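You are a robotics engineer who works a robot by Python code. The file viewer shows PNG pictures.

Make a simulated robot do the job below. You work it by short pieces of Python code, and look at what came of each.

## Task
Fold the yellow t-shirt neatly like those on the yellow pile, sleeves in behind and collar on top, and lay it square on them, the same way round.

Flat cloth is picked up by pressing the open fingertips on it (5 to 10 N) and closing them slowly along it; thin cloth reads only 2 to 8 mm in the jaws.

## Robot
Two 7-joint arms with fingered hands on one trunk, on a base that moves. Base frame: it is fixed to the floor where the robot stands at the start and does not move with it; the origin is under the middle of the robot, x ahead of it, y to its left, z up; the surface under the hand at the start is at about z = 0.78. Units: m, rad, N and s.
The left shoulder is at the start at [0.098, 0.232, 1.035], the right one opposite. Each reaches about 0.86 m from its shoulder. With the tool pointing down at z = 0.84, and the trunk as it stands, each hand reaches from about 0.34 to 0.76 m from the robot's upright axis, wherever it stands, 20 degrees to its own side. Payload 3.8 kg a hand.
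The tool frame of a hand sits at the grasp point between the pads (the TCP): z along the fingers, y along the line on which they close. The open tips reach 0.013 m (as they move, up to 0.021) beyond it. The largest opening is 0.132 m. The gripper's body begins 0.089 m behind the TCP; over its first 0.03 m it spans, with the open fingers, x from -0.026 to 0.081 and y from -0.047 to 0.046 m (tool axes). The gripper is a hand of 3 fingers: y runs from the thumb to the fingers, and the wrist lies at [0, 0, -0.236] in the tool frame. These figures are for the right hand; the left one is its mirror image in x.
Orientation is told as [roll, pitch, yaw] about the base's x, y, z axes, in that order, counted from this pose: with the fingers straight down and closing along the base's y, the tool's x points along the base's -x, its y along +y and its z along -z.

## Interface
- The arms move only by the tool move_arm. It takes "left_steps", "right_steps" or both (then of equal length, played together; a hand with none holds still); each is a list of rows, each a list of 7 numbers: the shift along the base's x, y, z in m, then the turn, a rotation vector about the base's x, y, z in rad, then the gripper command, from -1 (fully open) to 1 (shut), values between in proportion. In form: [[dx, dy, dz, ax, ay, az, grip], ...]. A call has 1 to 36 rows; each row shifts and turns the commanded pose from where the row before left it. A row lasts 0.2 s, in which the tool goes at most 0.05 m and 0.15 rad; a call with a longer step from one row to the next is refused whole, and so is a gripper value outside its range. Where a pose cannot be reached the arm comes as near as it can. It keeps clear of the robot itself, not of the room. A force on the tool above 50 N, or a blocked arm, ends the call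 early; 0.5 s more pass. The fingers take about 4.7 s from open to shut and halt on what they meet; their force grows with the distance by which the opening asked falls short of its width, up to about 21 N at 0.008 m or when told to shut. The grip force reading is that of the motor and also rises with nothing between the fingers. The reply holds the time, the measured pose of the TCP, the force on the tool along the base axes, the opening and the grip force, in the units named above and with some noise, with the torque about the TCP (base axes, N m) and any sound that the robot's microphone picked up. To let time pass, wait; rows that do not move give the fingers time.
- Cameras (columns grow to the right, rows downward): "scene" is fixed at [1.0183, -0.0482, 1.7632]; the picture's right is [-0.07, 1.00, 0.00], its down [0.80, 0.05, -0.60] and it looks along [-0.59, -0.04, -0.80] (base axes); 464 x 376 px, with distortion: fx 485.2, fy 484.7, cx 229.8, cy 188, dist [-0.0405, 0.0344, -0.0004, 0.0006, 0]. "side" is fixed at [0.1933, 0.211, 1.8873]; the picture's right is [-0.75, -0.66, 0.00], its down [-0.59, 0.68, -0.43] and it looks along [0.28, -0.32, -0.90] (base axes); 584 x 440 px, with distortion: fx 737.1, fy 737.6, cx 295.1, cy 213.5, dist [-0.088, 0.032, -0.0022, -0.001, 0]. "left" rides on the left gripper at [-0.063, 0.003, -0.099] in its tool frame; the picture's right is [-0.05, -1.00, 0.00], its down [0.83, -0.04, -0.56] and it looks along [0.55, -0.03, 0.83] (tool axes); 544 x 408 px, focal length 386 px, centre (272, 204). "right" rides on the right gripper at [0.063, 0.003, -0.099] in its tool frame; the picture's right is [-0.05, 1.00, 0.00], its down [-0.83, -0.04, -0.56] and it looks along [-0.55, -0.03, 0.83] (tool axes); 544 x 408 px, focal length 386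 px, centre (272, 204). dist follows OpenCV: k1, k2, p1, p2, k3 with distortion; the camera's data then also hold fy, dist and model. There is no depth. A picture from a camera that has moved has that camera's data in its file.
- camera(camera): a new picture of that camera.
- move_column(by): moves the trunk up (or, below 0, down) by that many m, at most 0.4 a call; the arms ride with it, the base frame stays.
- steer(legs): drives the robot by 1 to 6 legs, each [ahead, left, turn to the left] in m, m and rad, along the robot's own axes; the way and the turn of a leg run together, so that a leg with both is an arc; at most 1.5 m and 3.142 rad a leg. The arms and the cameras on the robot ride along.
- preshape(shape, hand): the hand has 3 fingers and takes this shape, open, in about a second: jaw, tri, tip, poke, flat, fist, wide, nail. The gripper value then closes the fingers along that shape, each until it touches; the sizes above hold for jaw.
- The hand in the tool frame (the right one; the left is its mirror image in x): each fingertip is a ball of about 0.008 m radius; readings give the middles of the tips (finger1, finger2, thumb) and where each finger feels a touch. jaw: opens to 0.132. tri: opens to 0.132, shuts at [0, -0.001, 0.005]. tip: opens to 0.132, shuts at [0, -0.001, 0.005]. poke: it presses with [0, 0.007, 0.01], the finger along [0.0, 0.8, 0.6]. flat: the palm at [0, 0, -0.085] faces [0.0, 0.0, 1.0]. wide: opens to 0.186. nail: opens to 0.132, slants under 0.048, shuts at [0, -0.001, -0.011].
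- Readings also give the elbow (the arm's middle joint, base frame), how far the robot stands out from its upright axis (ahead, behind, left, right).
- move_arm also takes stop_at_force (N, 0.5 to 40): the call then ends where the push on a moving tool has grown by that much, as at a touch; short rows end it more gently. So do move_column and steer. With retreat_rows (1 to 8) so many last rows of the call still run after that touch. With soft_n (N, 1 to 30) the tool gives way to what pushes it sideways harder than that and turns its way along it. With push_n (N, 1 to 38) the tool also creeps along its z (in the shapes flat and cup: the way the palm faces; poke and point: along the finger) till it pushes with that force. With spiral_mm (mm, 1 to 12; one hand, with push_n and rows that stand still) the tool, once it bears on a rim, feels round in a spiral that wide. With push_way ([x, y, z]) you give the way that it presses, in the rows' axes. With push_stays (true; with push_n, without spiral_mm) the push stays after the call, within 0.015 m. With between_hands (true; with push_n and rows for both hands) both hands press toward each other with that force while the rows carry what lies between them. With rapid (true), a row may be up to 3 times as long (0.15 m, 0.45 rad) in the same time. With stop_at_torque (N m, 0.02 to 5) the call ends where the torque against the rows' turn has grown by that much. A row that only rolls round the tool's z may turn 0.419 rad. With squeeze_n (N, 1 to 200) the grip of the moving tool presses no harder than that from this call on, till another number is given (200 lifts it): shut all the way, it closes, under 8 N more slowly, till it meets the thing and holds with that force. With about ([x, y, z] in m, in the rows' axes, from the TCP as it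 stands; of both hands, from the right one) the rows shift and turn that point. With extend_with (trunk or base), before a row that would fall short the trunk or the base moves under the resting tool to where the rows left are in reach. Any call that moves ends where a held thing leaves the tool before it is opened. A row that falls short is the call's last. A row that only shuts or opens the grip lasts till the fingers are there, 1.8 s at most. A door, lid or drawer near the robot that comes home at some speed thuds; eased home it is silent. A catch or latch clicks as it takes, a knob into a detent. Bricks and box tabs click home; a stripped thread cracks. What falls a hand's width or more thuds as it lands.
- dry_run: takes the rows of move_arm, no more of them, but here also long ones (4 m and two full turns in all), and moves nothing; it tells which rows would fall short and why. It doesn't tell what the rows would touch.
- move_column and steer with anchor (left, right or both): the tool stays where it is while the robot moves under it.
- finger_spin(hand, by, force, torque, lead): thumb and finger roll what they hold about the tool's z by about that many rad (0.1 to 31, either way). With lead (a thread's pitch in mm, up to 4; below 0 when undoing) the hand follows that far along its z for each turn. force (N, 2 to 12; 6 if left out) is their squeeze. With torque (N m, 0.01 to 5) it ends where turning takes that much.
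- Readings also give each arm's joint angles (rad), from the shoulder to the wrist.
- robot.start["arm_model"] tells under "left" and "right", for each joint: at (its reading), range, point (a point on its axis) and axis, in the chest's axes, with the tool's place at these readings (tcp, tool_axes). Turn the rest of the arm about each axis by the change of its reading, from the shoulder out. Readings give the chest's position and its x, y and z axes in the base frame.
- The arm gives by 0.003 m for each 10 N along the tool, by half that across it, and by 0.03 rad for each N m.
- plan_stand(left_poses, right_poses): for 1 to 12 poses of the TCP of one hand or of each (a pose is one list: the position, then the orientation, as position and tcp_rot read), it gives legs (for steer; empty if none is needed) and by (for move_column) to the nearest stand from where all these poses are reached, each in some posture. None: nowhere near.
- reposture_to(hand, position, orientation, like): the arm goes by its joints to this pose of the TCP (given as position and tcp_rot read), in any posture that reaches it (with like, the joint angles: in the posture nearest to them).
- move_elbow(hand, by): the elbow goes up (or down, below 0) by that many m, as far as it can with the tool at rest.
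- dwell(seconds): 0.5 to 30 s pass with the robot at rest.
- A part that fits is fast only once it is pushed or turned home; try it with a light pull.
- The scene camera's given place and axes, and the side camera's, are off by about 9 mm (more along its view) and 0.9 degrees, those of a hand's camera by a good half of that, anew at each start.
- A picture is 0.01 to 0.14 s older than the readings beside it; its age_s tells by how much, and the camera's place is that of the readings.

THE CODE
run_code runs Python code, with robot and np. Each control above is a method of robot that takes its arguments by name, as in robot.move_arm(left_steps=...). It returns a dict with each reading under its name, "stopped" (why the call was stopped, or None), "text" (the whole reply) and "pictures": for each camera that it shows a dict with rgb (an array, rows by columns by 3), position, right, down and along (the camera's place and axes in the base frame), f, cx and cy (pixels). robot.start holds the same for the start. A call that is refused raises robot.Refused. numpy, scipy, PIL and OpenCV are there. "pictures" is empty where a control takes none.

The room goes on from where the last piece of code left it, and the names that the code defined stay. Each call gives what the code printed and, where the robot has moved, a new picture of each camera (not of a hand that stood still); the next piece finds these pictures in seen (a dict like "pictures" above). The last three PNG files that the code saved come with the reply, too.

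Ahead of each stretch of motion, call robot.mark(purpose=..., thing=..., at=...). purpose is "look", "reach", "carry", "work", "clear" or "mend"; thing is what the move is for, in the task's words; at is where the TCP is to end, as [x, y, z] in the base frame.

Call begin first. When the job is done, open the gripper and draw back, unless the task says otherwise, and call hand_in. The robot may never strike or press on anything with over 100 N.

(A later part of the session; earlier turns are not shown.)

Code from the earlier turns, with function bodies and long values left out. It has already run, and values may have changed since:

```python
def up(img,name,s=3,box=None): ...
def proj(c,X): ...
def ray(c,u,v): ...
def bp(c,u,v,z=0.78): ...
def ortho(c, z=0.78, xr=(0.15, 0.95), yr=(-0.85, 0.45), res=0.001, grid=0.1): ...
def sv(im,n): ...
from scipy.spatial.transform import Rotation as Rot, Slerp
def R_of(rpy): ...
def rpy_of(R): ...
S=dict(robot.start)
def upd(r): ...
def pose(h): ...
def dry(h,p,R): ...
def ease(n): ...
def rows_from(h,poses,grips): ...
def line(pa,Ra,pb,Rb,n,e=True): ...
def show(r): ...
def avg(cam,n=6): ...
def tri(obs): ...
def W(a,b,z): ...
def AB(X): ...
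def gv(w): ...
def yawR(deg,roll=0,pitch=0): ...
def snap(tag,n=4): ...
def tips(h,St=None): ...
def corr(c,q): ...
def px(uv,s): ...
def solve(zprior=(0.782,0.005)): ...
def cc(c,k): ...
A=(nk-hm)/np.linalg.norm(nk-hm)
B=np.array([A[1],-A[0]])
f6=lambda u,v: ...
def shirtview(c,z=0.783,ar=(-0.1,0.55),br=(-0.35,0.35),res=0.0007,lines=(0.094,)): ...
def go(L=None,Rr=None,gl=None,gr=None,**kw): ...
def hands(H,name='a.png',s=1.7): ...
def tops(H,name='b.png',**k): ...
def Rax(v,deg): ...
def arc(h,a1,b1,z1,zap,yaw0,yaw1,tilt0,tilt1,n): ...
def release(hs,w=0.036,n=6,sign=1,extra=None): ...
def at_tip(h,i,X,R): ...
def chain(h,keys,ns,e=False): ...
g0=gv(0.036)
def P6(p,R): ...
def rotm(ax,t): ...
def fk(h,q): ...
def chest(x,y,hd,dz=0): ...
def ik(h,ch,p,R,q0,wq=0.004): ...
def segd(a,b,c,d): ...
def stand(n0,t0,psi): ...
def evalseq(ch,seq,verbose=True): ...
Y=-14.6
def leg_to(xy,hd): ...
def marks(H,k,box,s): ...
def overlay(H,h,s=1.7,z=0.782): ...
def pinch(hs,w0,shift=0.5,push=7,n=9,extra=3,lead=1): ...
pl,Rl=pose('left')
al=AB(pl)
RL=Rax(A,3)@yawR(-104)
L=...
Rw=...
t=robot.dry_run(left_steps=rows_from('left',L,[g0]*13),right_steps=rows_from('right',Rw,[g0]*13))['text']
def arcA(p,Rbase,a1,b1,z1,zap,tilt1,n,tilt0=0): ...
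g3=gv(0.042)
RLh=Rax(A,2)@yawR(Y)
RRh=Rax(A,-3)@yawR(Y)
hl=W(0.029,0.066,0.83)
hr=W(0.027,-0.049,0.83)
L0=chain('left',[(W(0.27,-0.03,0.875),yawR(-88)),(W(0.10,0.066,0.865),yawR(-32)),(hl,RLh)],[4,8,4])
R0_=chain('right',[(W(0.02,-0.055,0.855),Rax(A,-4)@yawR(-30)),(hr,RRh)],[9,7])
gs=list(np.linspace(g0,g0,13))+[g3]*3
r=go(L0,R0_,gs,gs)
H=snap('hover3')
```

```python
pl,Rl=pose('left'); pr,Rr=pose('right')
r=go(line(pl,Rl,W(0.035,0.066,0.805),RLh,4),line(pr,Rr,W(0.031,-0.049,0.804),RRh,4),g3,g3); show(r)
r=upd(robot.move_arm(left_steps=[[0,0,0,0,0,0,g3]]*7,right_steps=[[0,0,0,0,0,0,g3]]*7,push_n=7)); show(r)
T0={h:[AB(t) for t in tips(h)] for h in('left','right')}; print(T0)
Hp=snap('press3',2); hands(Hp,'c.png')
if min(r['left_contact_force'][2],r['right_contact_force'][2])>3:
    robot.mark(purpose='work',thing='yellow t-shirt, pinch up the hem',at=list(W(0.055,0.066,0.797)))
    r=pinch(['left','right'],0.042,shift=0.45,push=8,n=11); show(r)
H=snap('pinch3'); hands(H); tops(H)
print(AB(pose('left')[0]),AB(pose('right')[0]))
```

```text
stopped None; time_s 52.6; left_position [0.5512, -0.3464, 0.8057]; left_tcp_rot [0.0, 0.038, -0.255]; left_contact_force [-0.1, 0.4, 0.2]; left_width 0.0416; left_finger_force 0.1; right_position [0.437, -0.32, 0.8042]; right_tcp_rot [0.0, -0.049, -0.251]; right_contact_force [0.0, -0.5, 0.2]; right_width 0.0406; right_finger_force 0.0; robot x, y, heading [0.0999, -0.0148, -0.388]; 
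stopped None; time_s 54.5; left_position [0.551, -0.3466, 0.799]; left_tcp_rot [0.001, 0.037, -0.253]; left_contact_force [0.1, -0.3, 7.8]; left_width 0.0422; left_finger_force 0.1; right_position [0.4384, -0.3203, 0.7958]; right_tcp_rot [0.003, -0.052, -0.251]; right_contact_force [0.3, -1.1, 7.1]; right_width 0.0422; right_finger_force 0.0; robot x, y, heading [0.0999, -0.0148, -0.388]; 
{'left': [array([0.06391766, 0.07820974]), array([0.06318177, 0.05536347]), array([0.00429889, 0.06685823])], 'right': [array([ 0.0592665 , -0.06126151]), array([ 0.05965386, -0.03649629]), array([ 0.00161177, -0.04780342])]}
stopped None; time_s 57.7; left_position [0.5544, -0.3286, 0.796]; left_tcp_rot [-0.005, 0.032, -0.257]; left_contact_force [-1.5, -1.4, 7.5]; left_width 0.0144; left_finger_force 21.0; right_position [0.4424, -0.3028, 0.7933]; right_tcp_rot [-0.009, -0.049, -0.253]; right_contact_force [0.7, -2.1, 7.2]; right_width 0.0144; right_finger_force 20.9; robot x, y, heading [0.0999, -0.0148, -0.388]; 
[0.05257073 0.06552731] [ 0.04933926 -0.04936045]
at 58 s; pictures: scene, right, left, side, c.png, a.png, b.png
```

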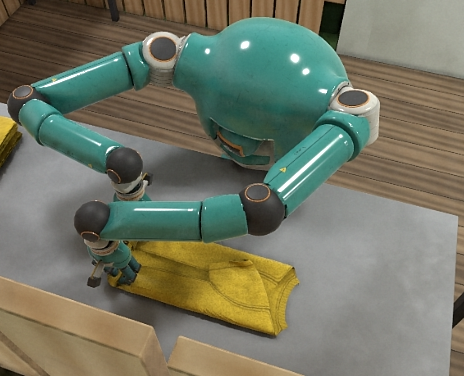

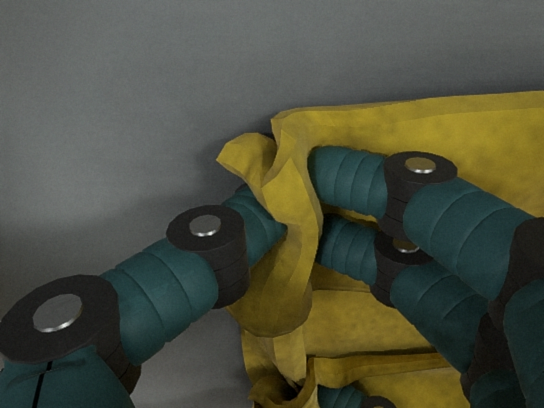

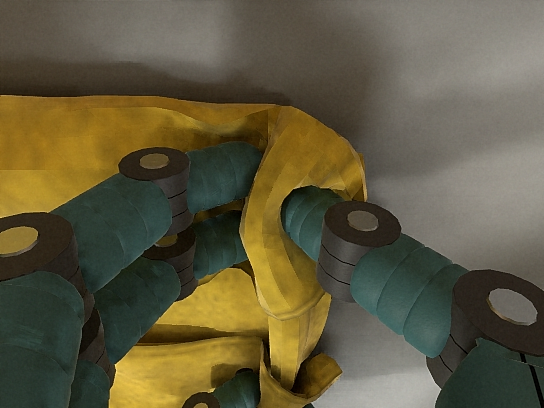

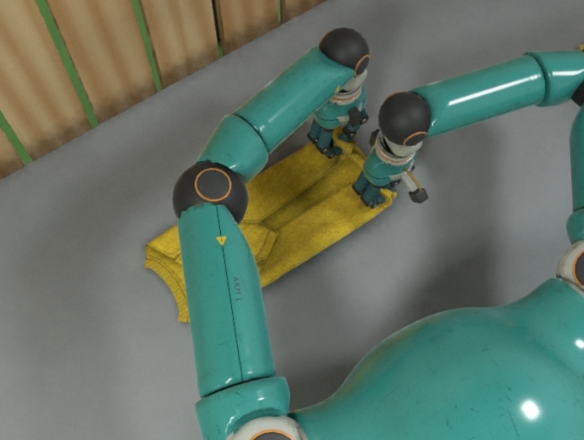

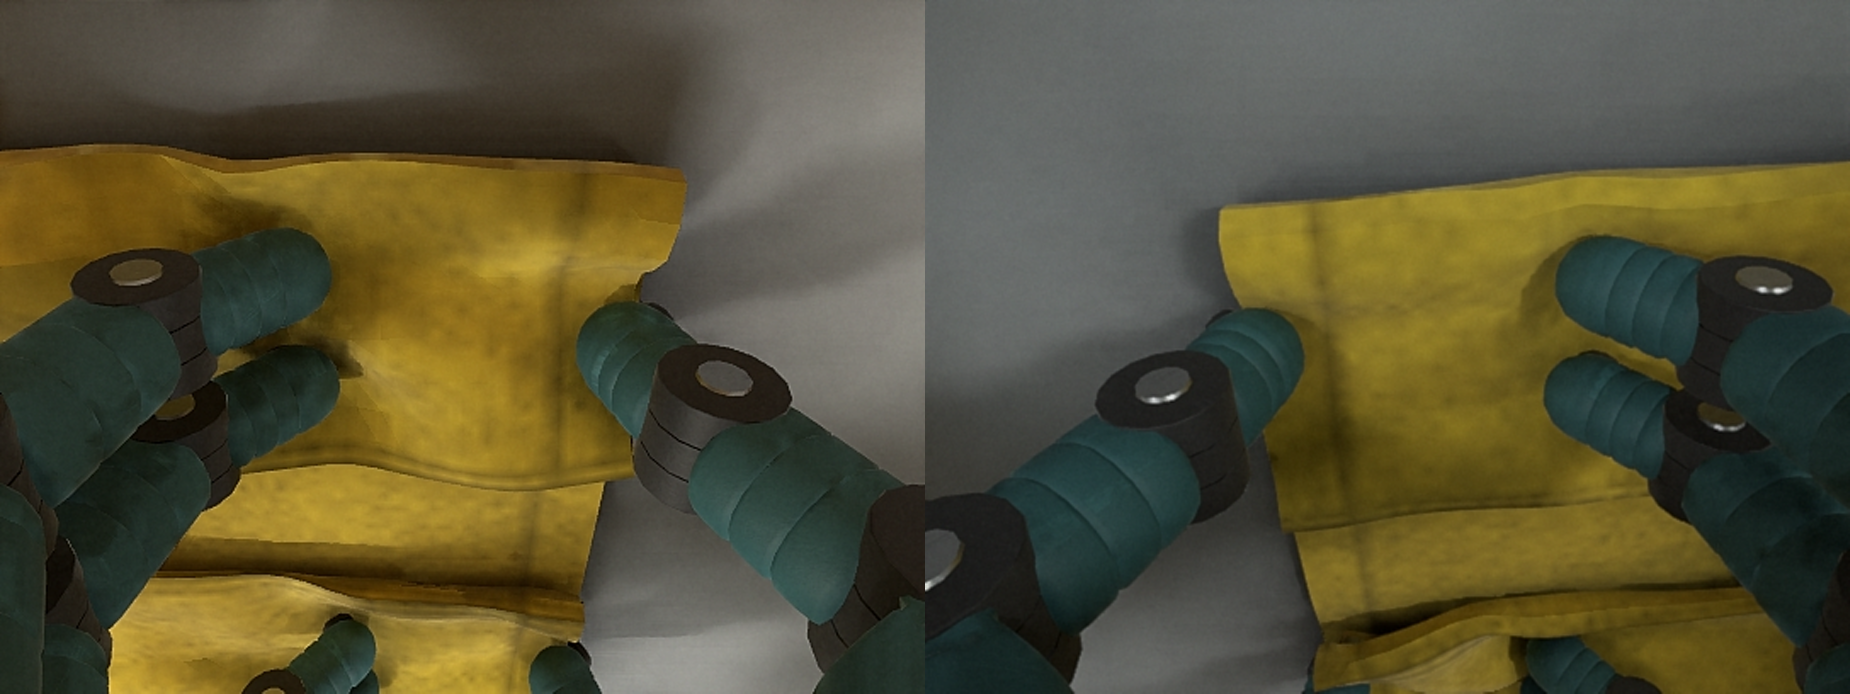

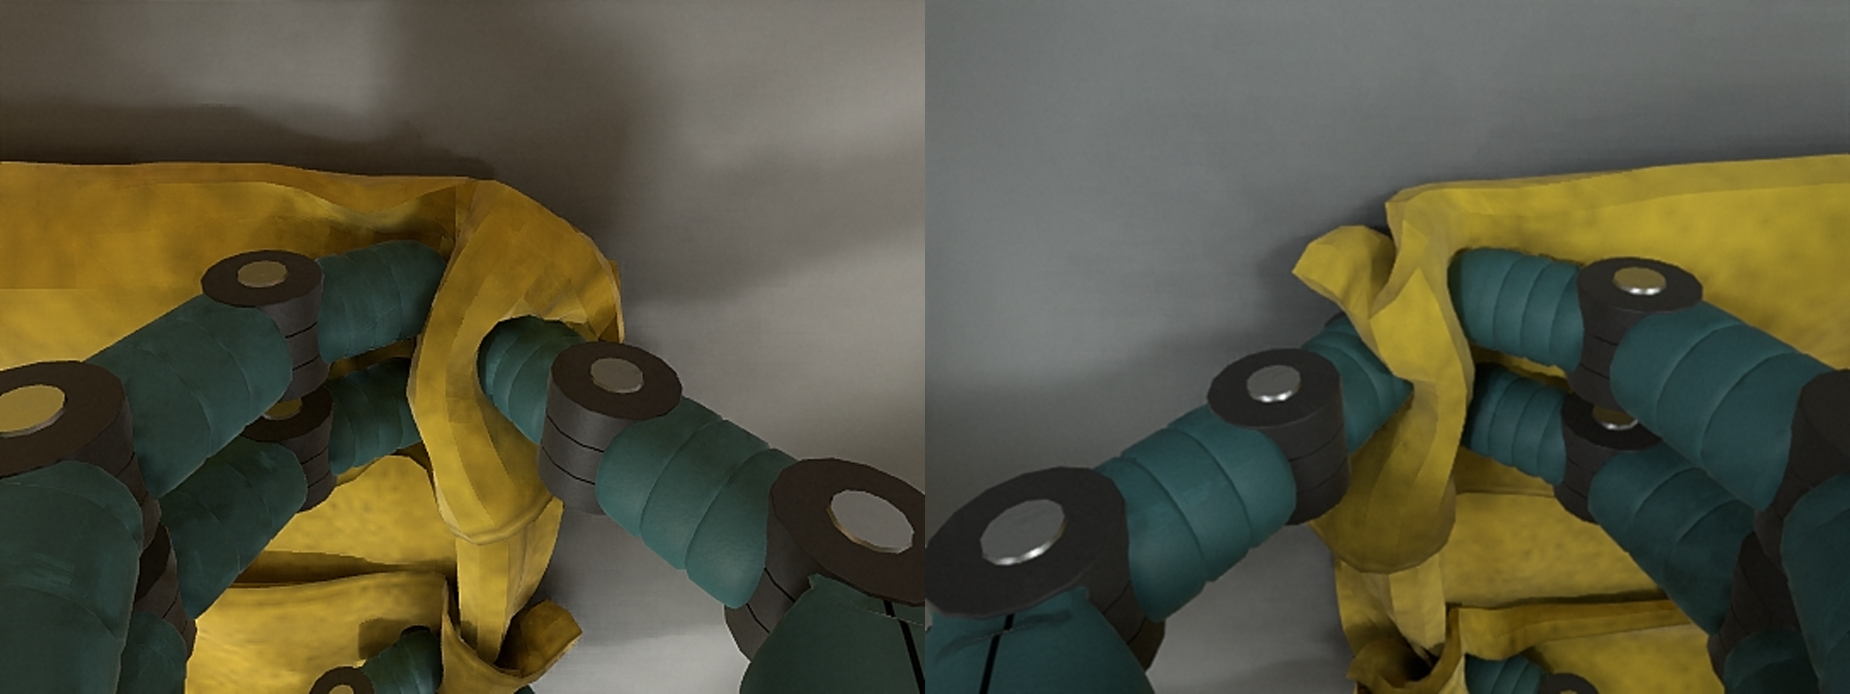

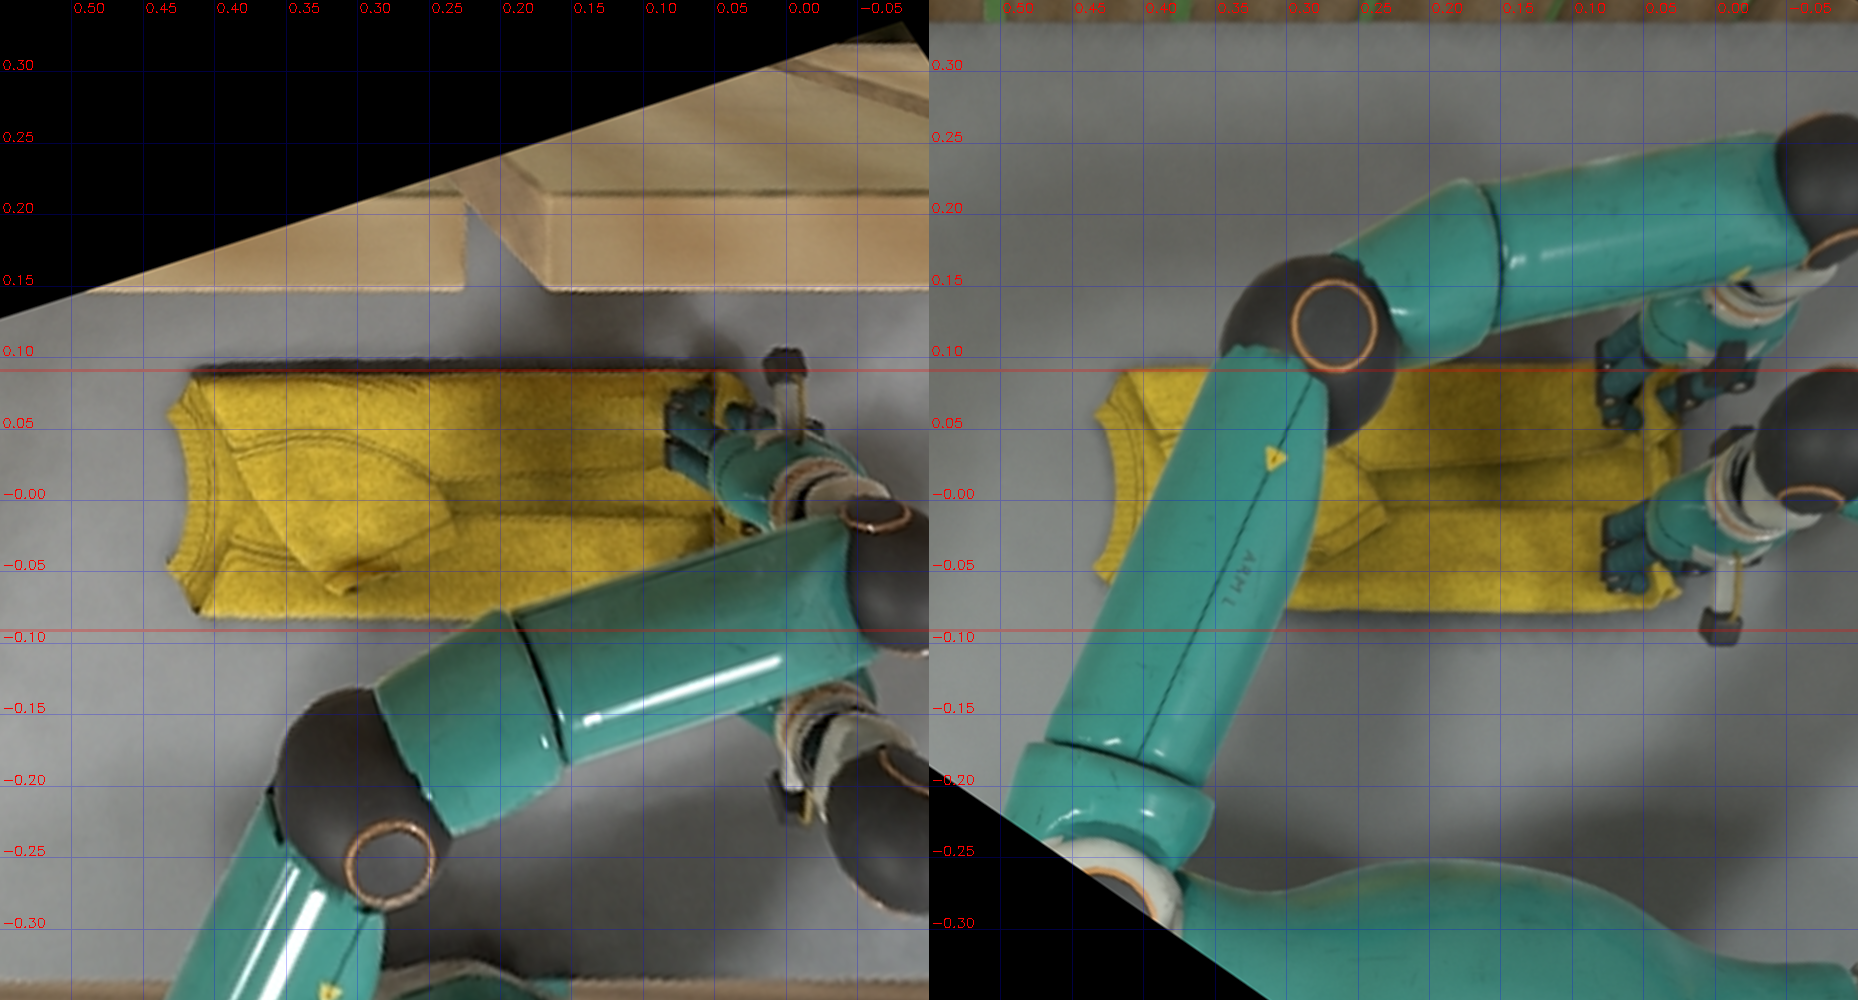

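```python
pl,Rl=pose('left'); pr,Rr=pose('right')
La=arcA(pl,RLh,0.357,0.0635,0.828,0.922,30,26); Ra=arcA(pr,RRh,0.357,-0.0515,0.826,0.920,30,26)
t=robot.dry_run(left_steps=rows_from('left',La,[1]*26),right_steps=rows_from('right',Ra,[1]*26))['text']; print(t)
if t.startswith('every row'):
    robot.mark(purpose='work',thing='yellow t-shirt, fold in half',at=list(La[-1][0]))
    r=go(La[:19],Ra[:19],1,1); show(r)
    H=snap('arc3'); hands(H); tops(H); up(H['scene']['rgb'],'c.png',6,(100,200,350,360))
    print(AB(pose('left')[0]),AB(pose('right')[0]))
```

```text
every row is in reach
left fingertips at the last pose, as now bent (base frame): [[0.643, -0.029, 0.817], [0.62, -0.022, 0.818], [0.627, -0.042, 0.828]]
right fingertips at the last pose, as now bent (base frame): [[0.508, 0.005, 0.816], [0.532, 0.0, 0.816], [0.516, -0.014, 0.827]]
stopped None; time_s 62.0; left_position [0.6215, -0.0645, 0.889]; left_tcp_rot [-0.408, 0.031, -0.267]; left_contact_force [-0.3, 0.0, -0.5]; left_width 0.009; left_finger_force 20.7; right_position [0.5097, -0.0363, 0.8881]; right_tcp_rot [-0.407, -0.052, -0.237]; right_contact_force [0.0, -0.6, -0.2]; right_width 0.0118; right_finger_force 21.1; robot x, y, heading [0.0999, -0.0148, -0.388]; 
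[0.32505704 0.0639683 ] [ 0.32419861 -0.0513302 ]
at 62 s; pictures: scene, right, left, side, a.png, b.png, c.png
```

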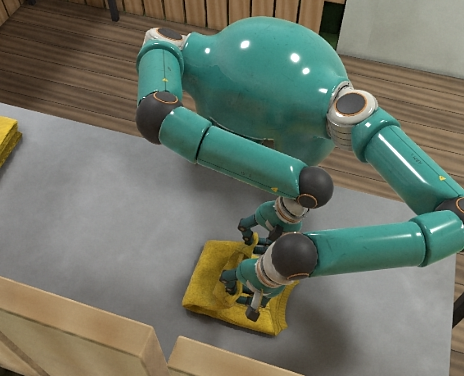

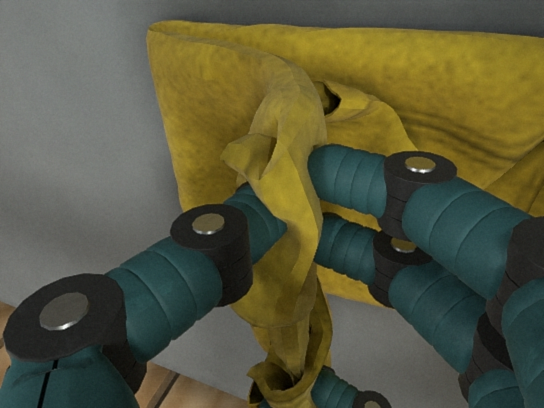

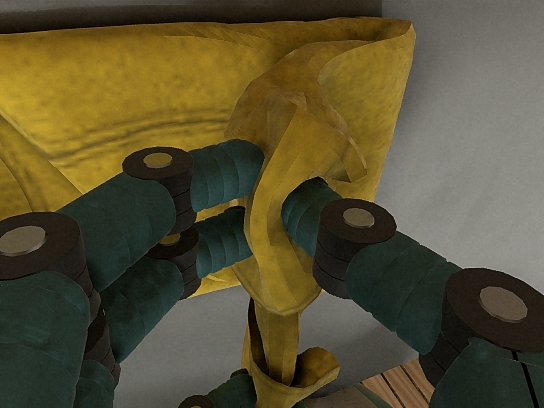

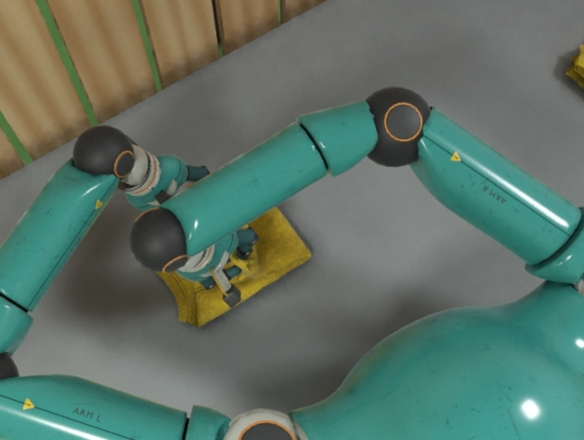

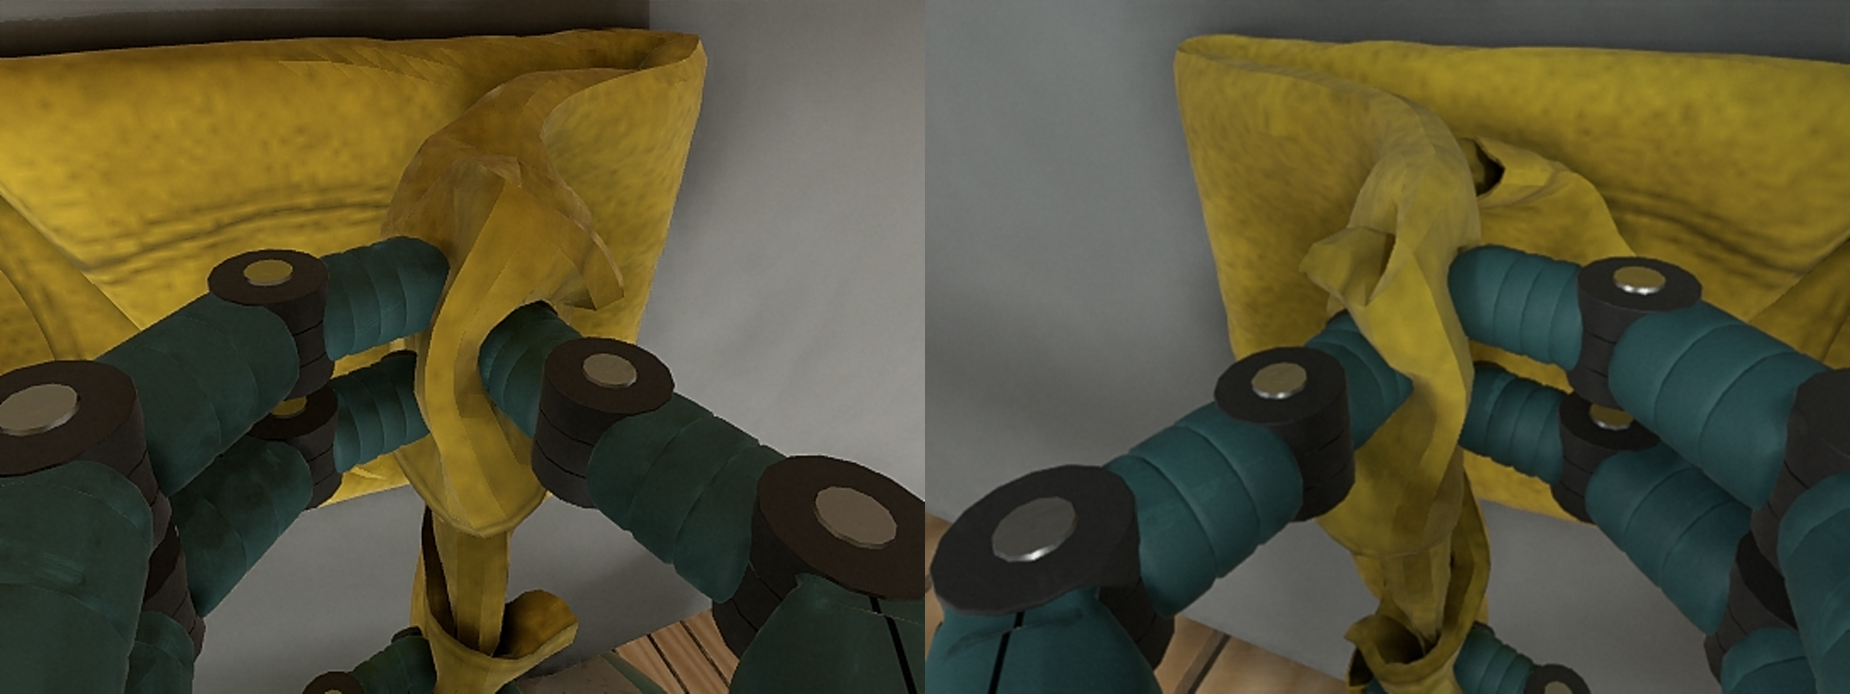

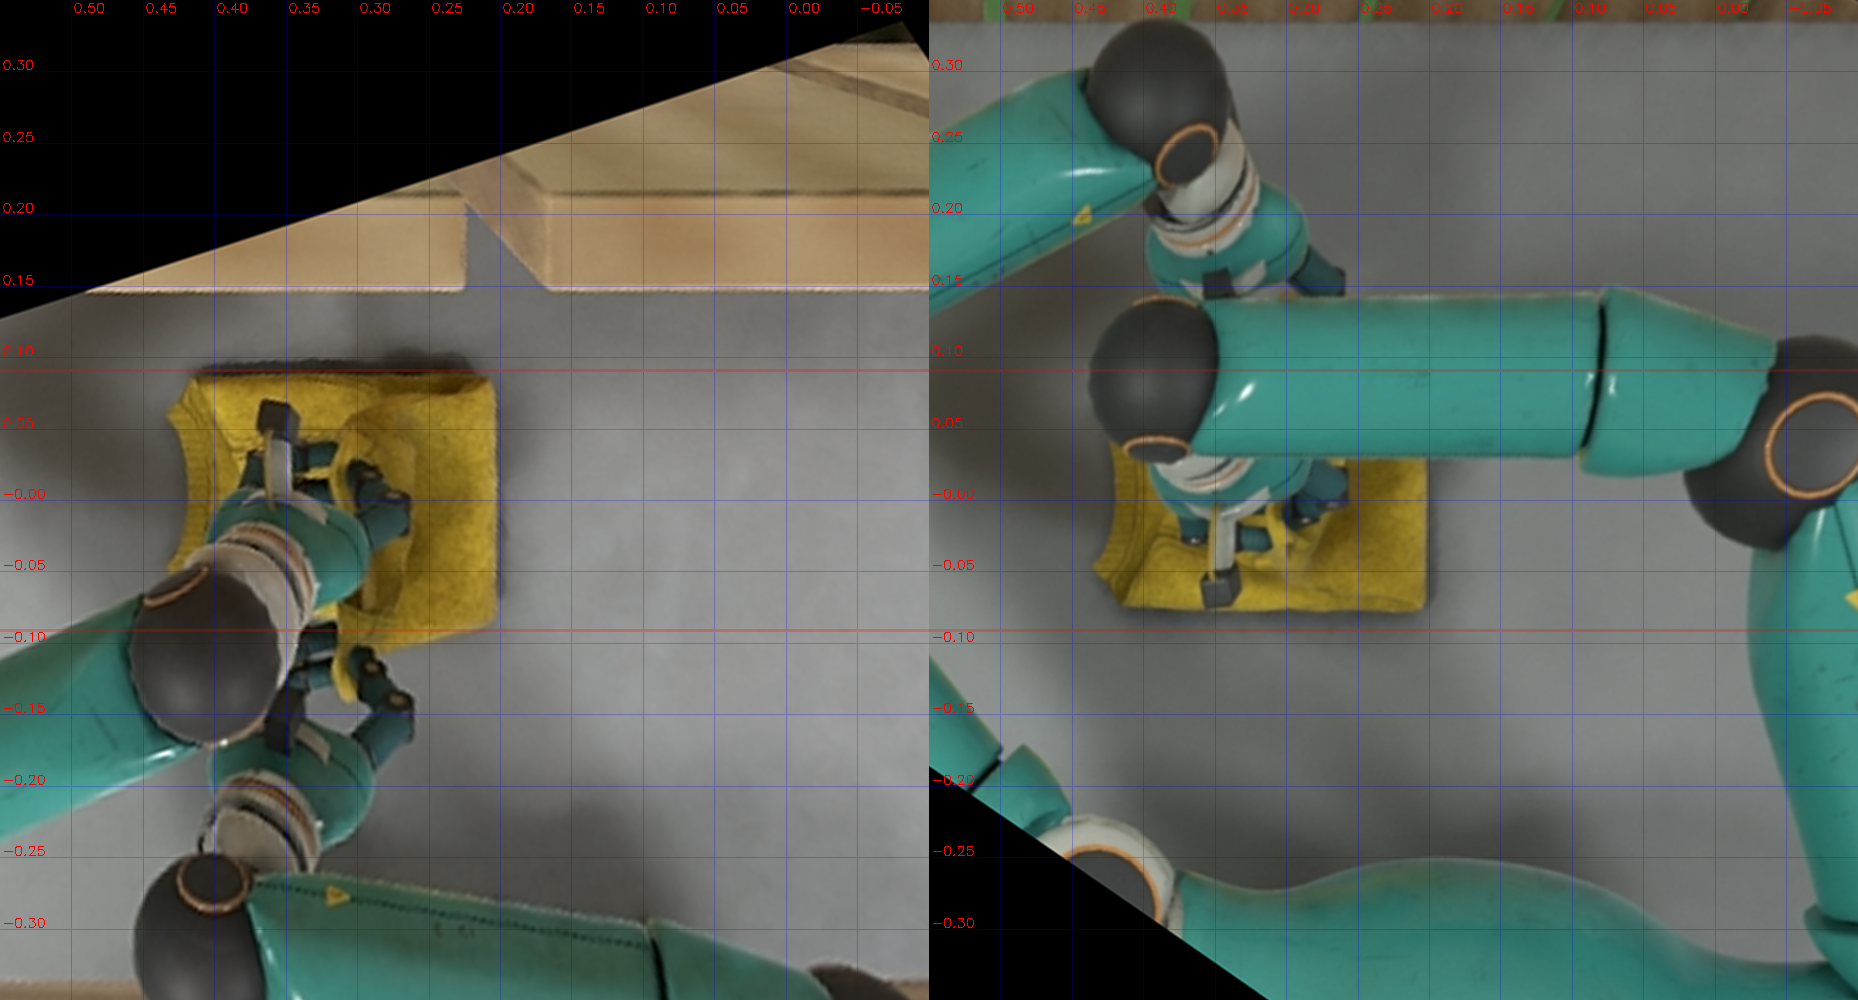

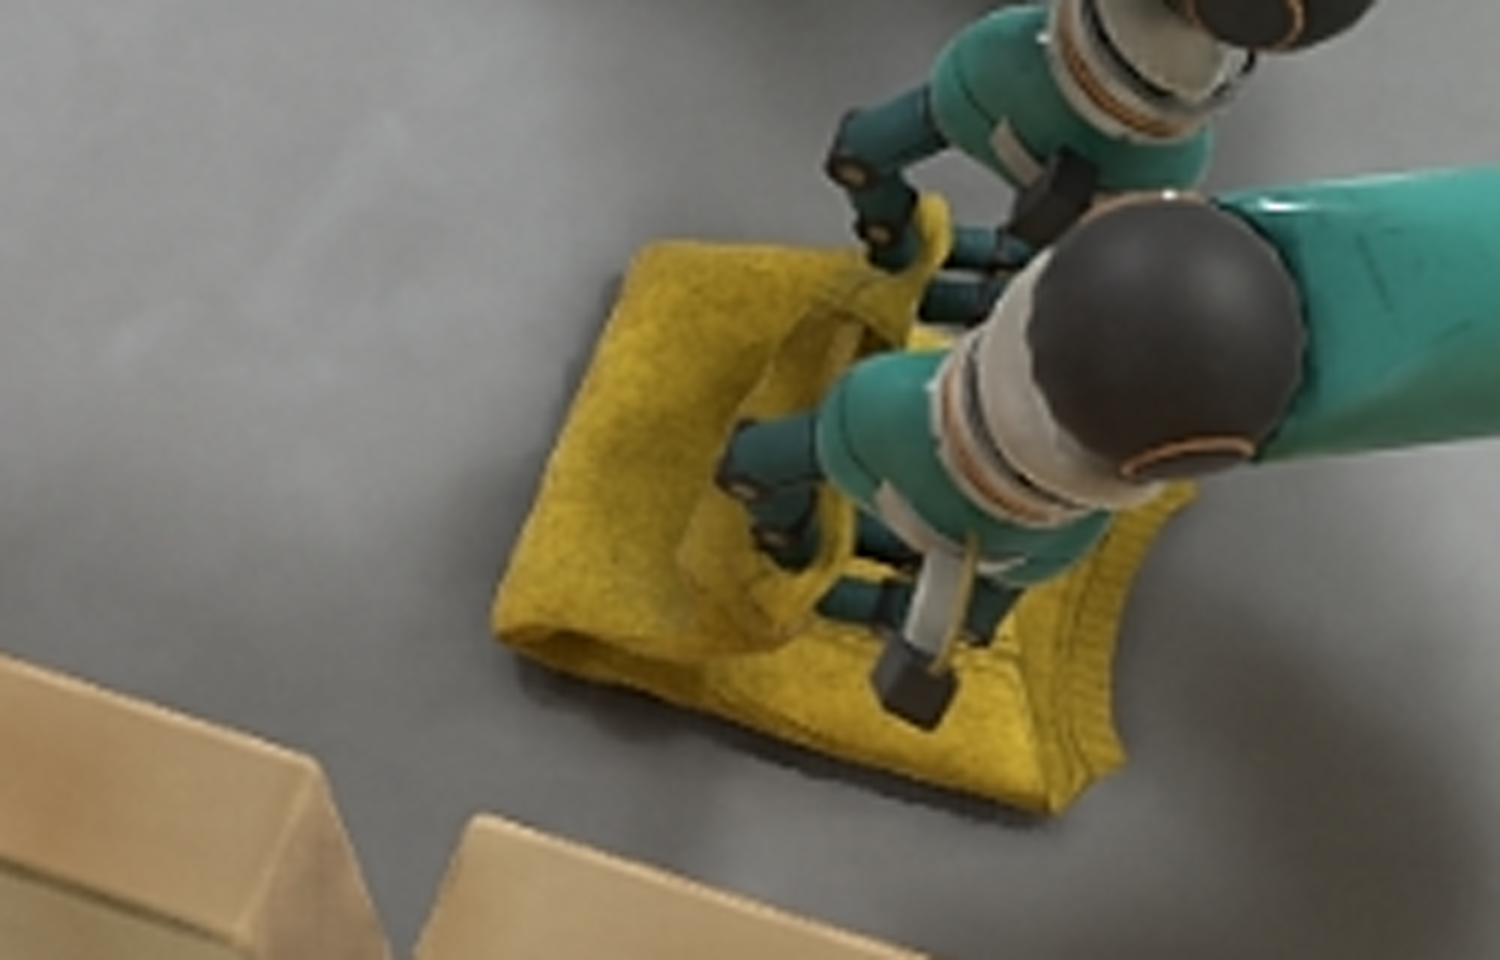

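```python
off=np.array([*(A*0.006),0])
La2=[(p+off*(i+1)/7,R) for i,(p,R) in enumerate(La[19:])]; Ra2=[(p+off*(i+1)/7,R) for i,(p,R) in enumerate(Ra[19:])]
r=go(La2,Ra2,1,1); show(r)
H=snap('arc3end'); hands(H); tops(H,ar=(0.1,0.55),br=(-0.2,0.2),res=0.0005,z=0.79); up(H['scene']['rgb'],'c.png',7,(150,210,350,360))
```

```text
stopped None; time_s 64.2; left_position [0.631, -0.0271, 0.8277]; left_tcp_rot [-0.522, 0.028, -0.272]; left_contact_force [-0.2, -0.5, 0.2]; left_width 0.0083; left_finger_force 21.2; right_position [0.5189, 0.0005, 0.826]; right_tcp_rot [-0.524, -0.039, -0.227]; right_contact_force [0.0, -0.5, 0.2]; right_width 0.0118; right_finger_force 21.3; robot x, y, heading [0.0999, -0.0148, -0.388];
at 64 s; pictures: scene, right, left, side, a.png, b.png, c.png
```

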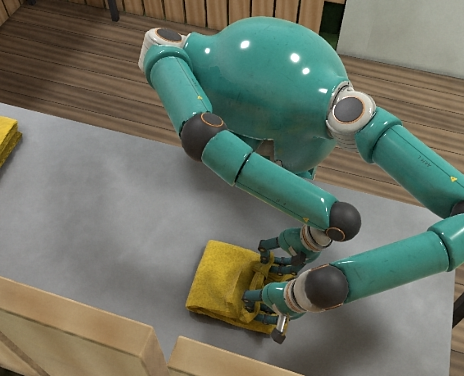

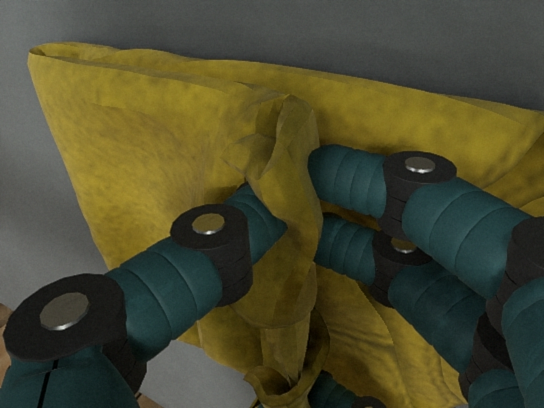

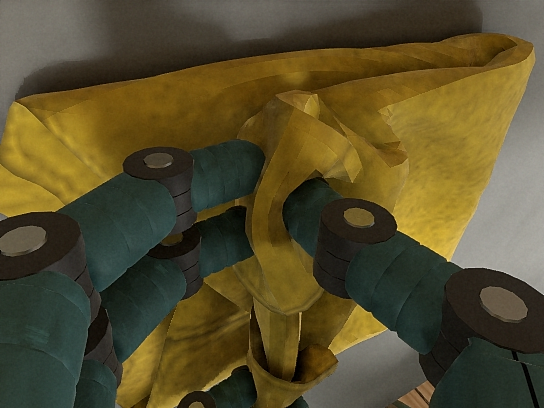

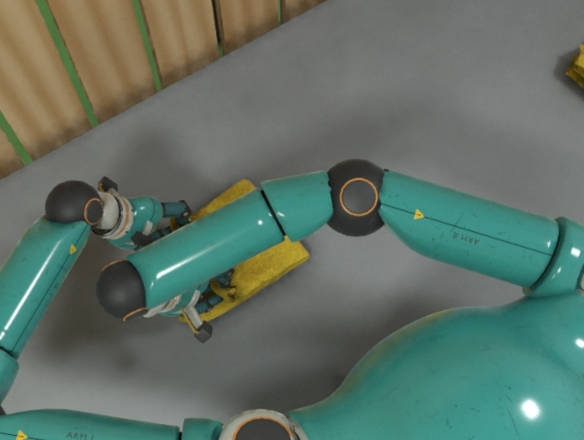

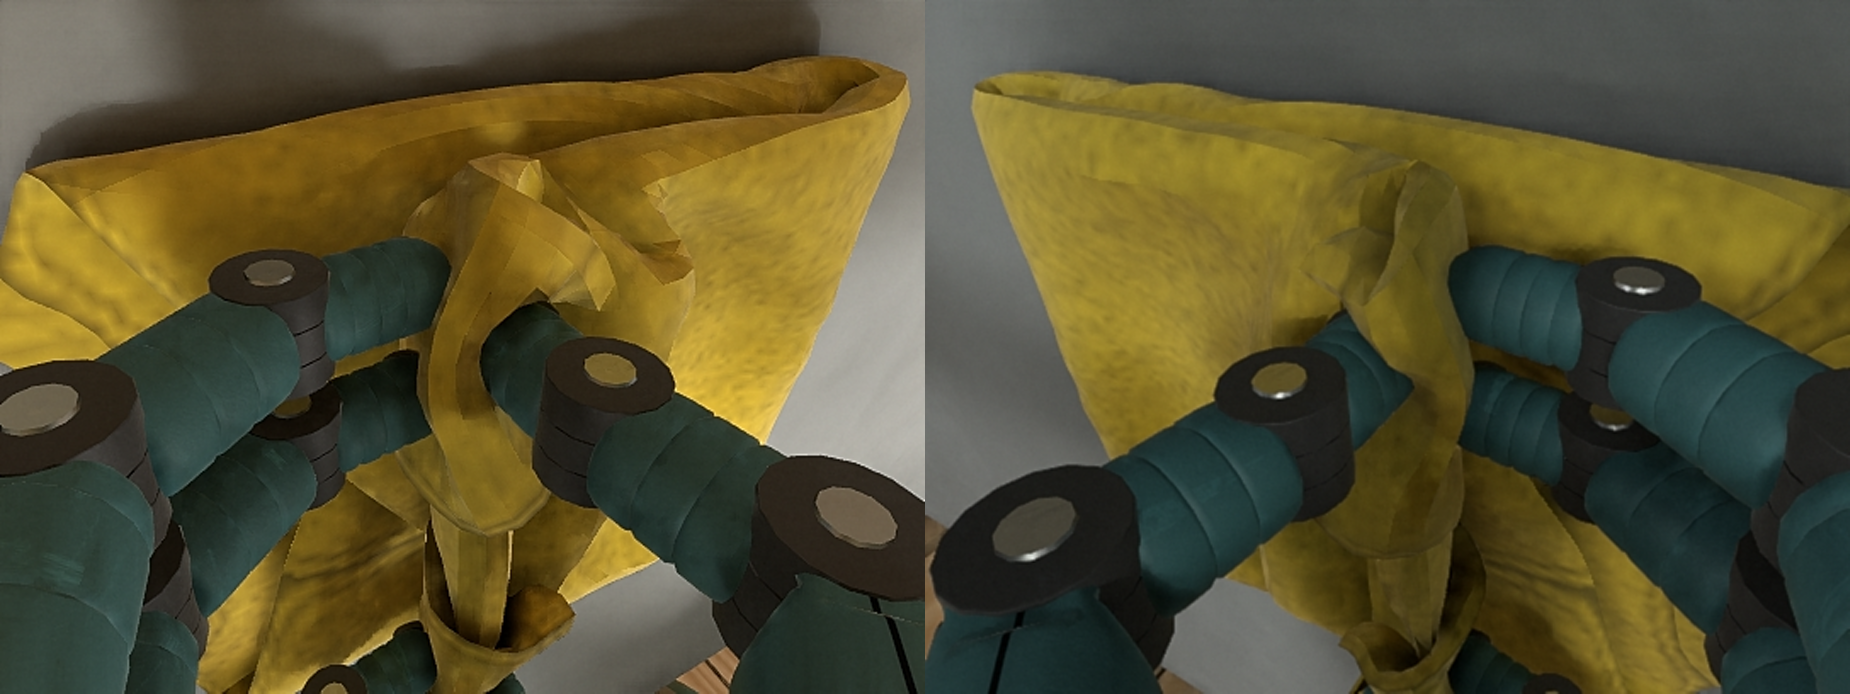

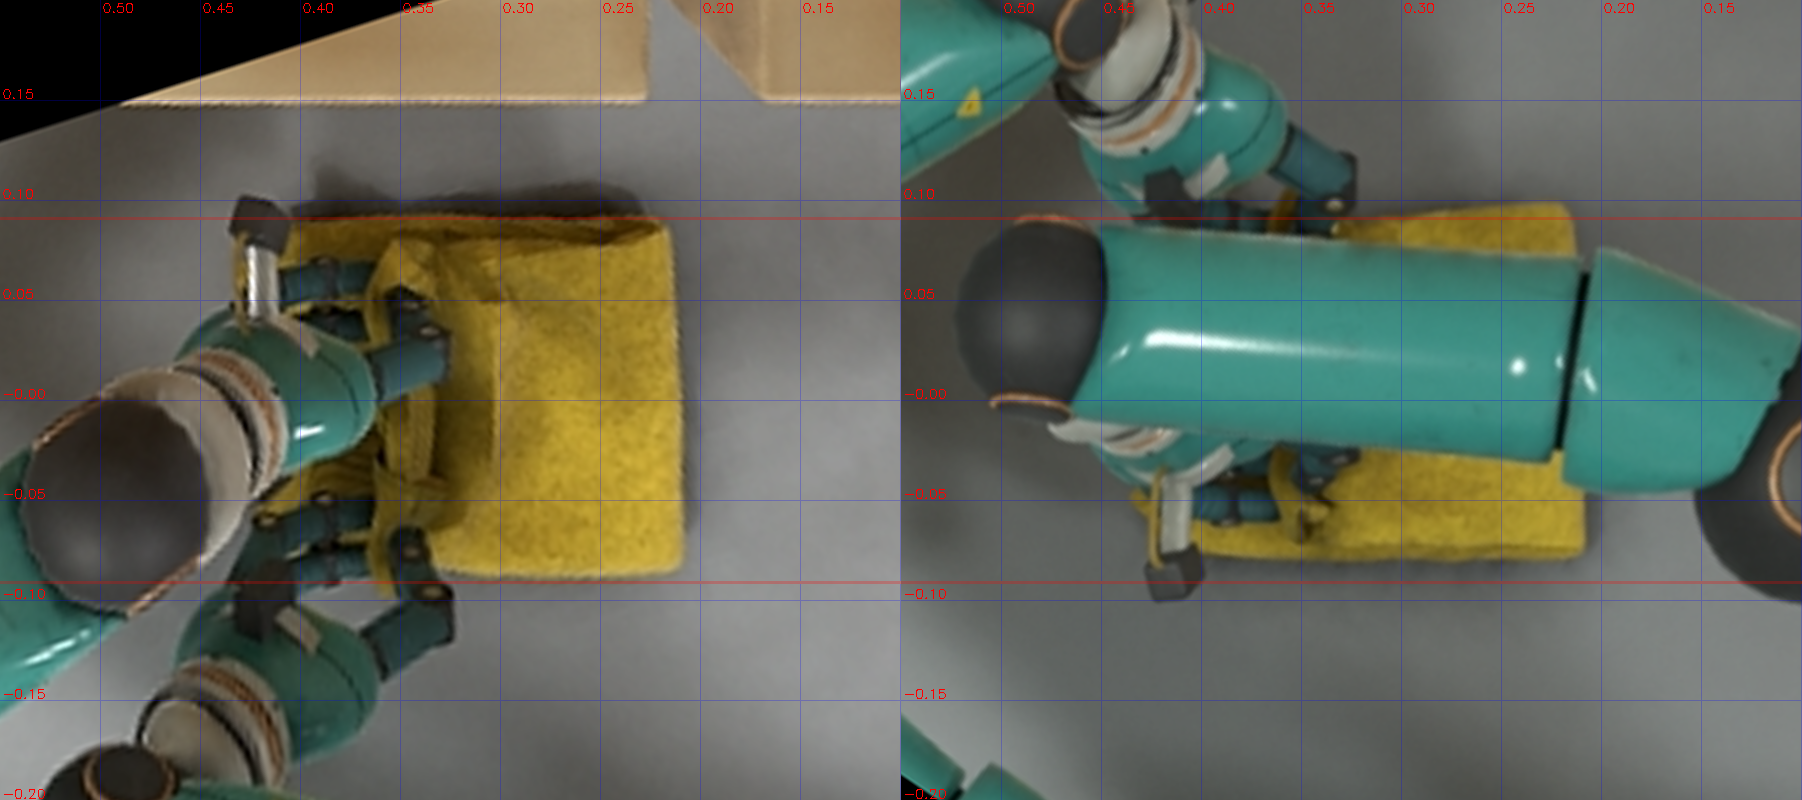

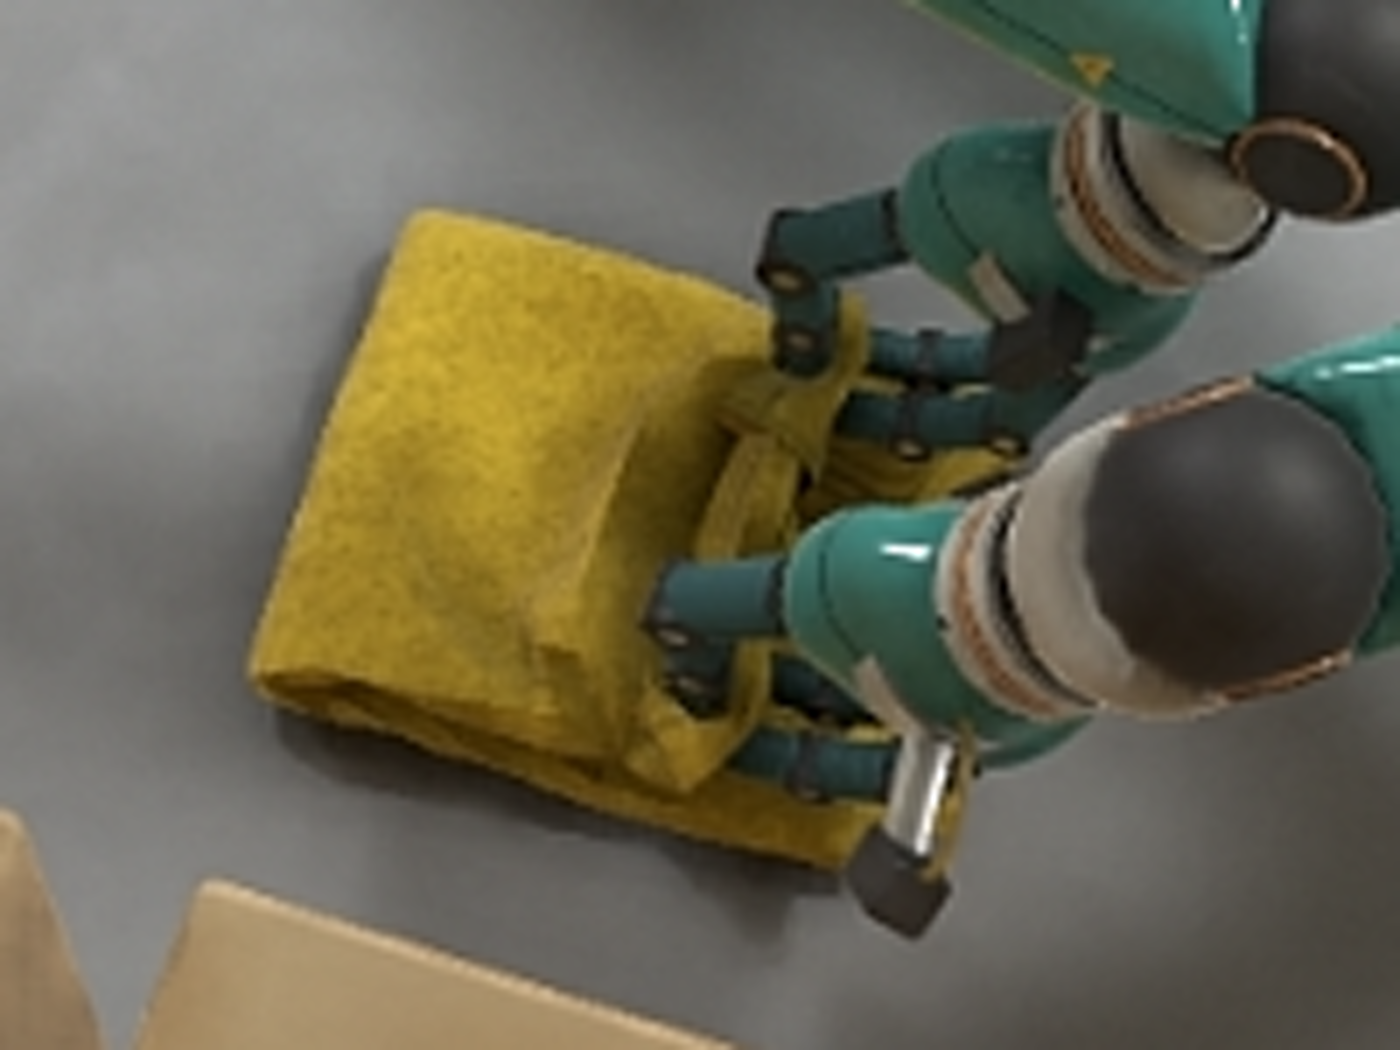

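```python
robot.mark(purpose='clear',thing='yellow t-shirt, hem',at=list(W(0.385,0.063,0.835)))
L=[];Rw=[]
n=7
def rel_path(h,Rend,thumb_move,n,w1=0.044):
    p,R=pose(h); th0=tips(h)[2]; out=[]; gs=[]
    sl=Slerp([0,1],Rot.from_matrix([R,Rend])); w0=S[h+'_width']
    for i in range(1,n+1):
        s=i/n; w=w0+(w1-w0)*s; Rm=sl(s).as_matrix(); t0=np.array(S[h+'_fingertips'][2]); t1=np.array([0,-(w1/2+0.008),0.004])
        out.append((th0+thumb_move*s-Rm@(t0+(t1-t0)*s),Rm)); gs.append(gv(w))
    return out,gs
L,gl=rel_path('left',Rax(B,-14)@RLh,np.array([*(A*0.004),0.001]),n); Rw,gr=rel_path('right',Rax(B,-14)@RRh,np.array([*(A*0.004),0.001]),n)
t=robot.dry_run(left_steps=rows_from('left',L,gl),right_steps=rows_from('right',Rw,gr))['text']; print(t)
if t.startswith('every row'):
    r=go(L,Rw,gl,gr); show(r)
    H=snap('rel3'); hands(H); tops(H,ar=(0.1,0.55),br=(-0.2,0.2),res=0.0005,z=0.79); up(H['scene']['rgb'],'c.png',7,(150,210,350,360))
    for h in('left','right'): print(h,[np.r_[AB(t),t[2]].round(3) for t in tips(h)])
```

```text
every row is in reach
left fingertips at the last pose, as now bent (base frame): [[0.649, -0.001, 0.823], [0.626, 0.005, 0.824], [0.633, -0.016, 0.828]]
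right fingertips at the last pose, as now bent (base frame): [[0.517, 0.036, 0.821], [0.54, 0.03, 0.822], [0.523, 0.015, 0.827]]
stopped None; time_s 66.2; left_position [0.6363, -0.0053, 0.8281]; left_tcp_rot [-0.244, 0.037, -0.262]; left_contact_force [-0.3, 0.1, -0.2]; left_width 0.0422; left_finger_force 0.1; right_position [0.5259, 0.025, 0.8268]; right_tcp_rot [-0.244, -0.051, -0.241]; right_contact_force [-0.2, -0.4, -0.2]; right_width 0.0438; right_finger_force 0.0; robot x, y, heading [0.0999, -0.0148, -0.388]; 
left [array([0.413, 0.075, 0.816]), array([0.413, 0.052, 0.816]), array([0.355, 0.062, 0.833])]
right [array([ 0.415, -0.063,  0.814]), array([ 0.416, -0.039,  0.816]), array([ 0.356, -0.05 ,  0.83 ])]
at 66 s; pictures: scene, right, left, side, a.png, b.png, c.png
```

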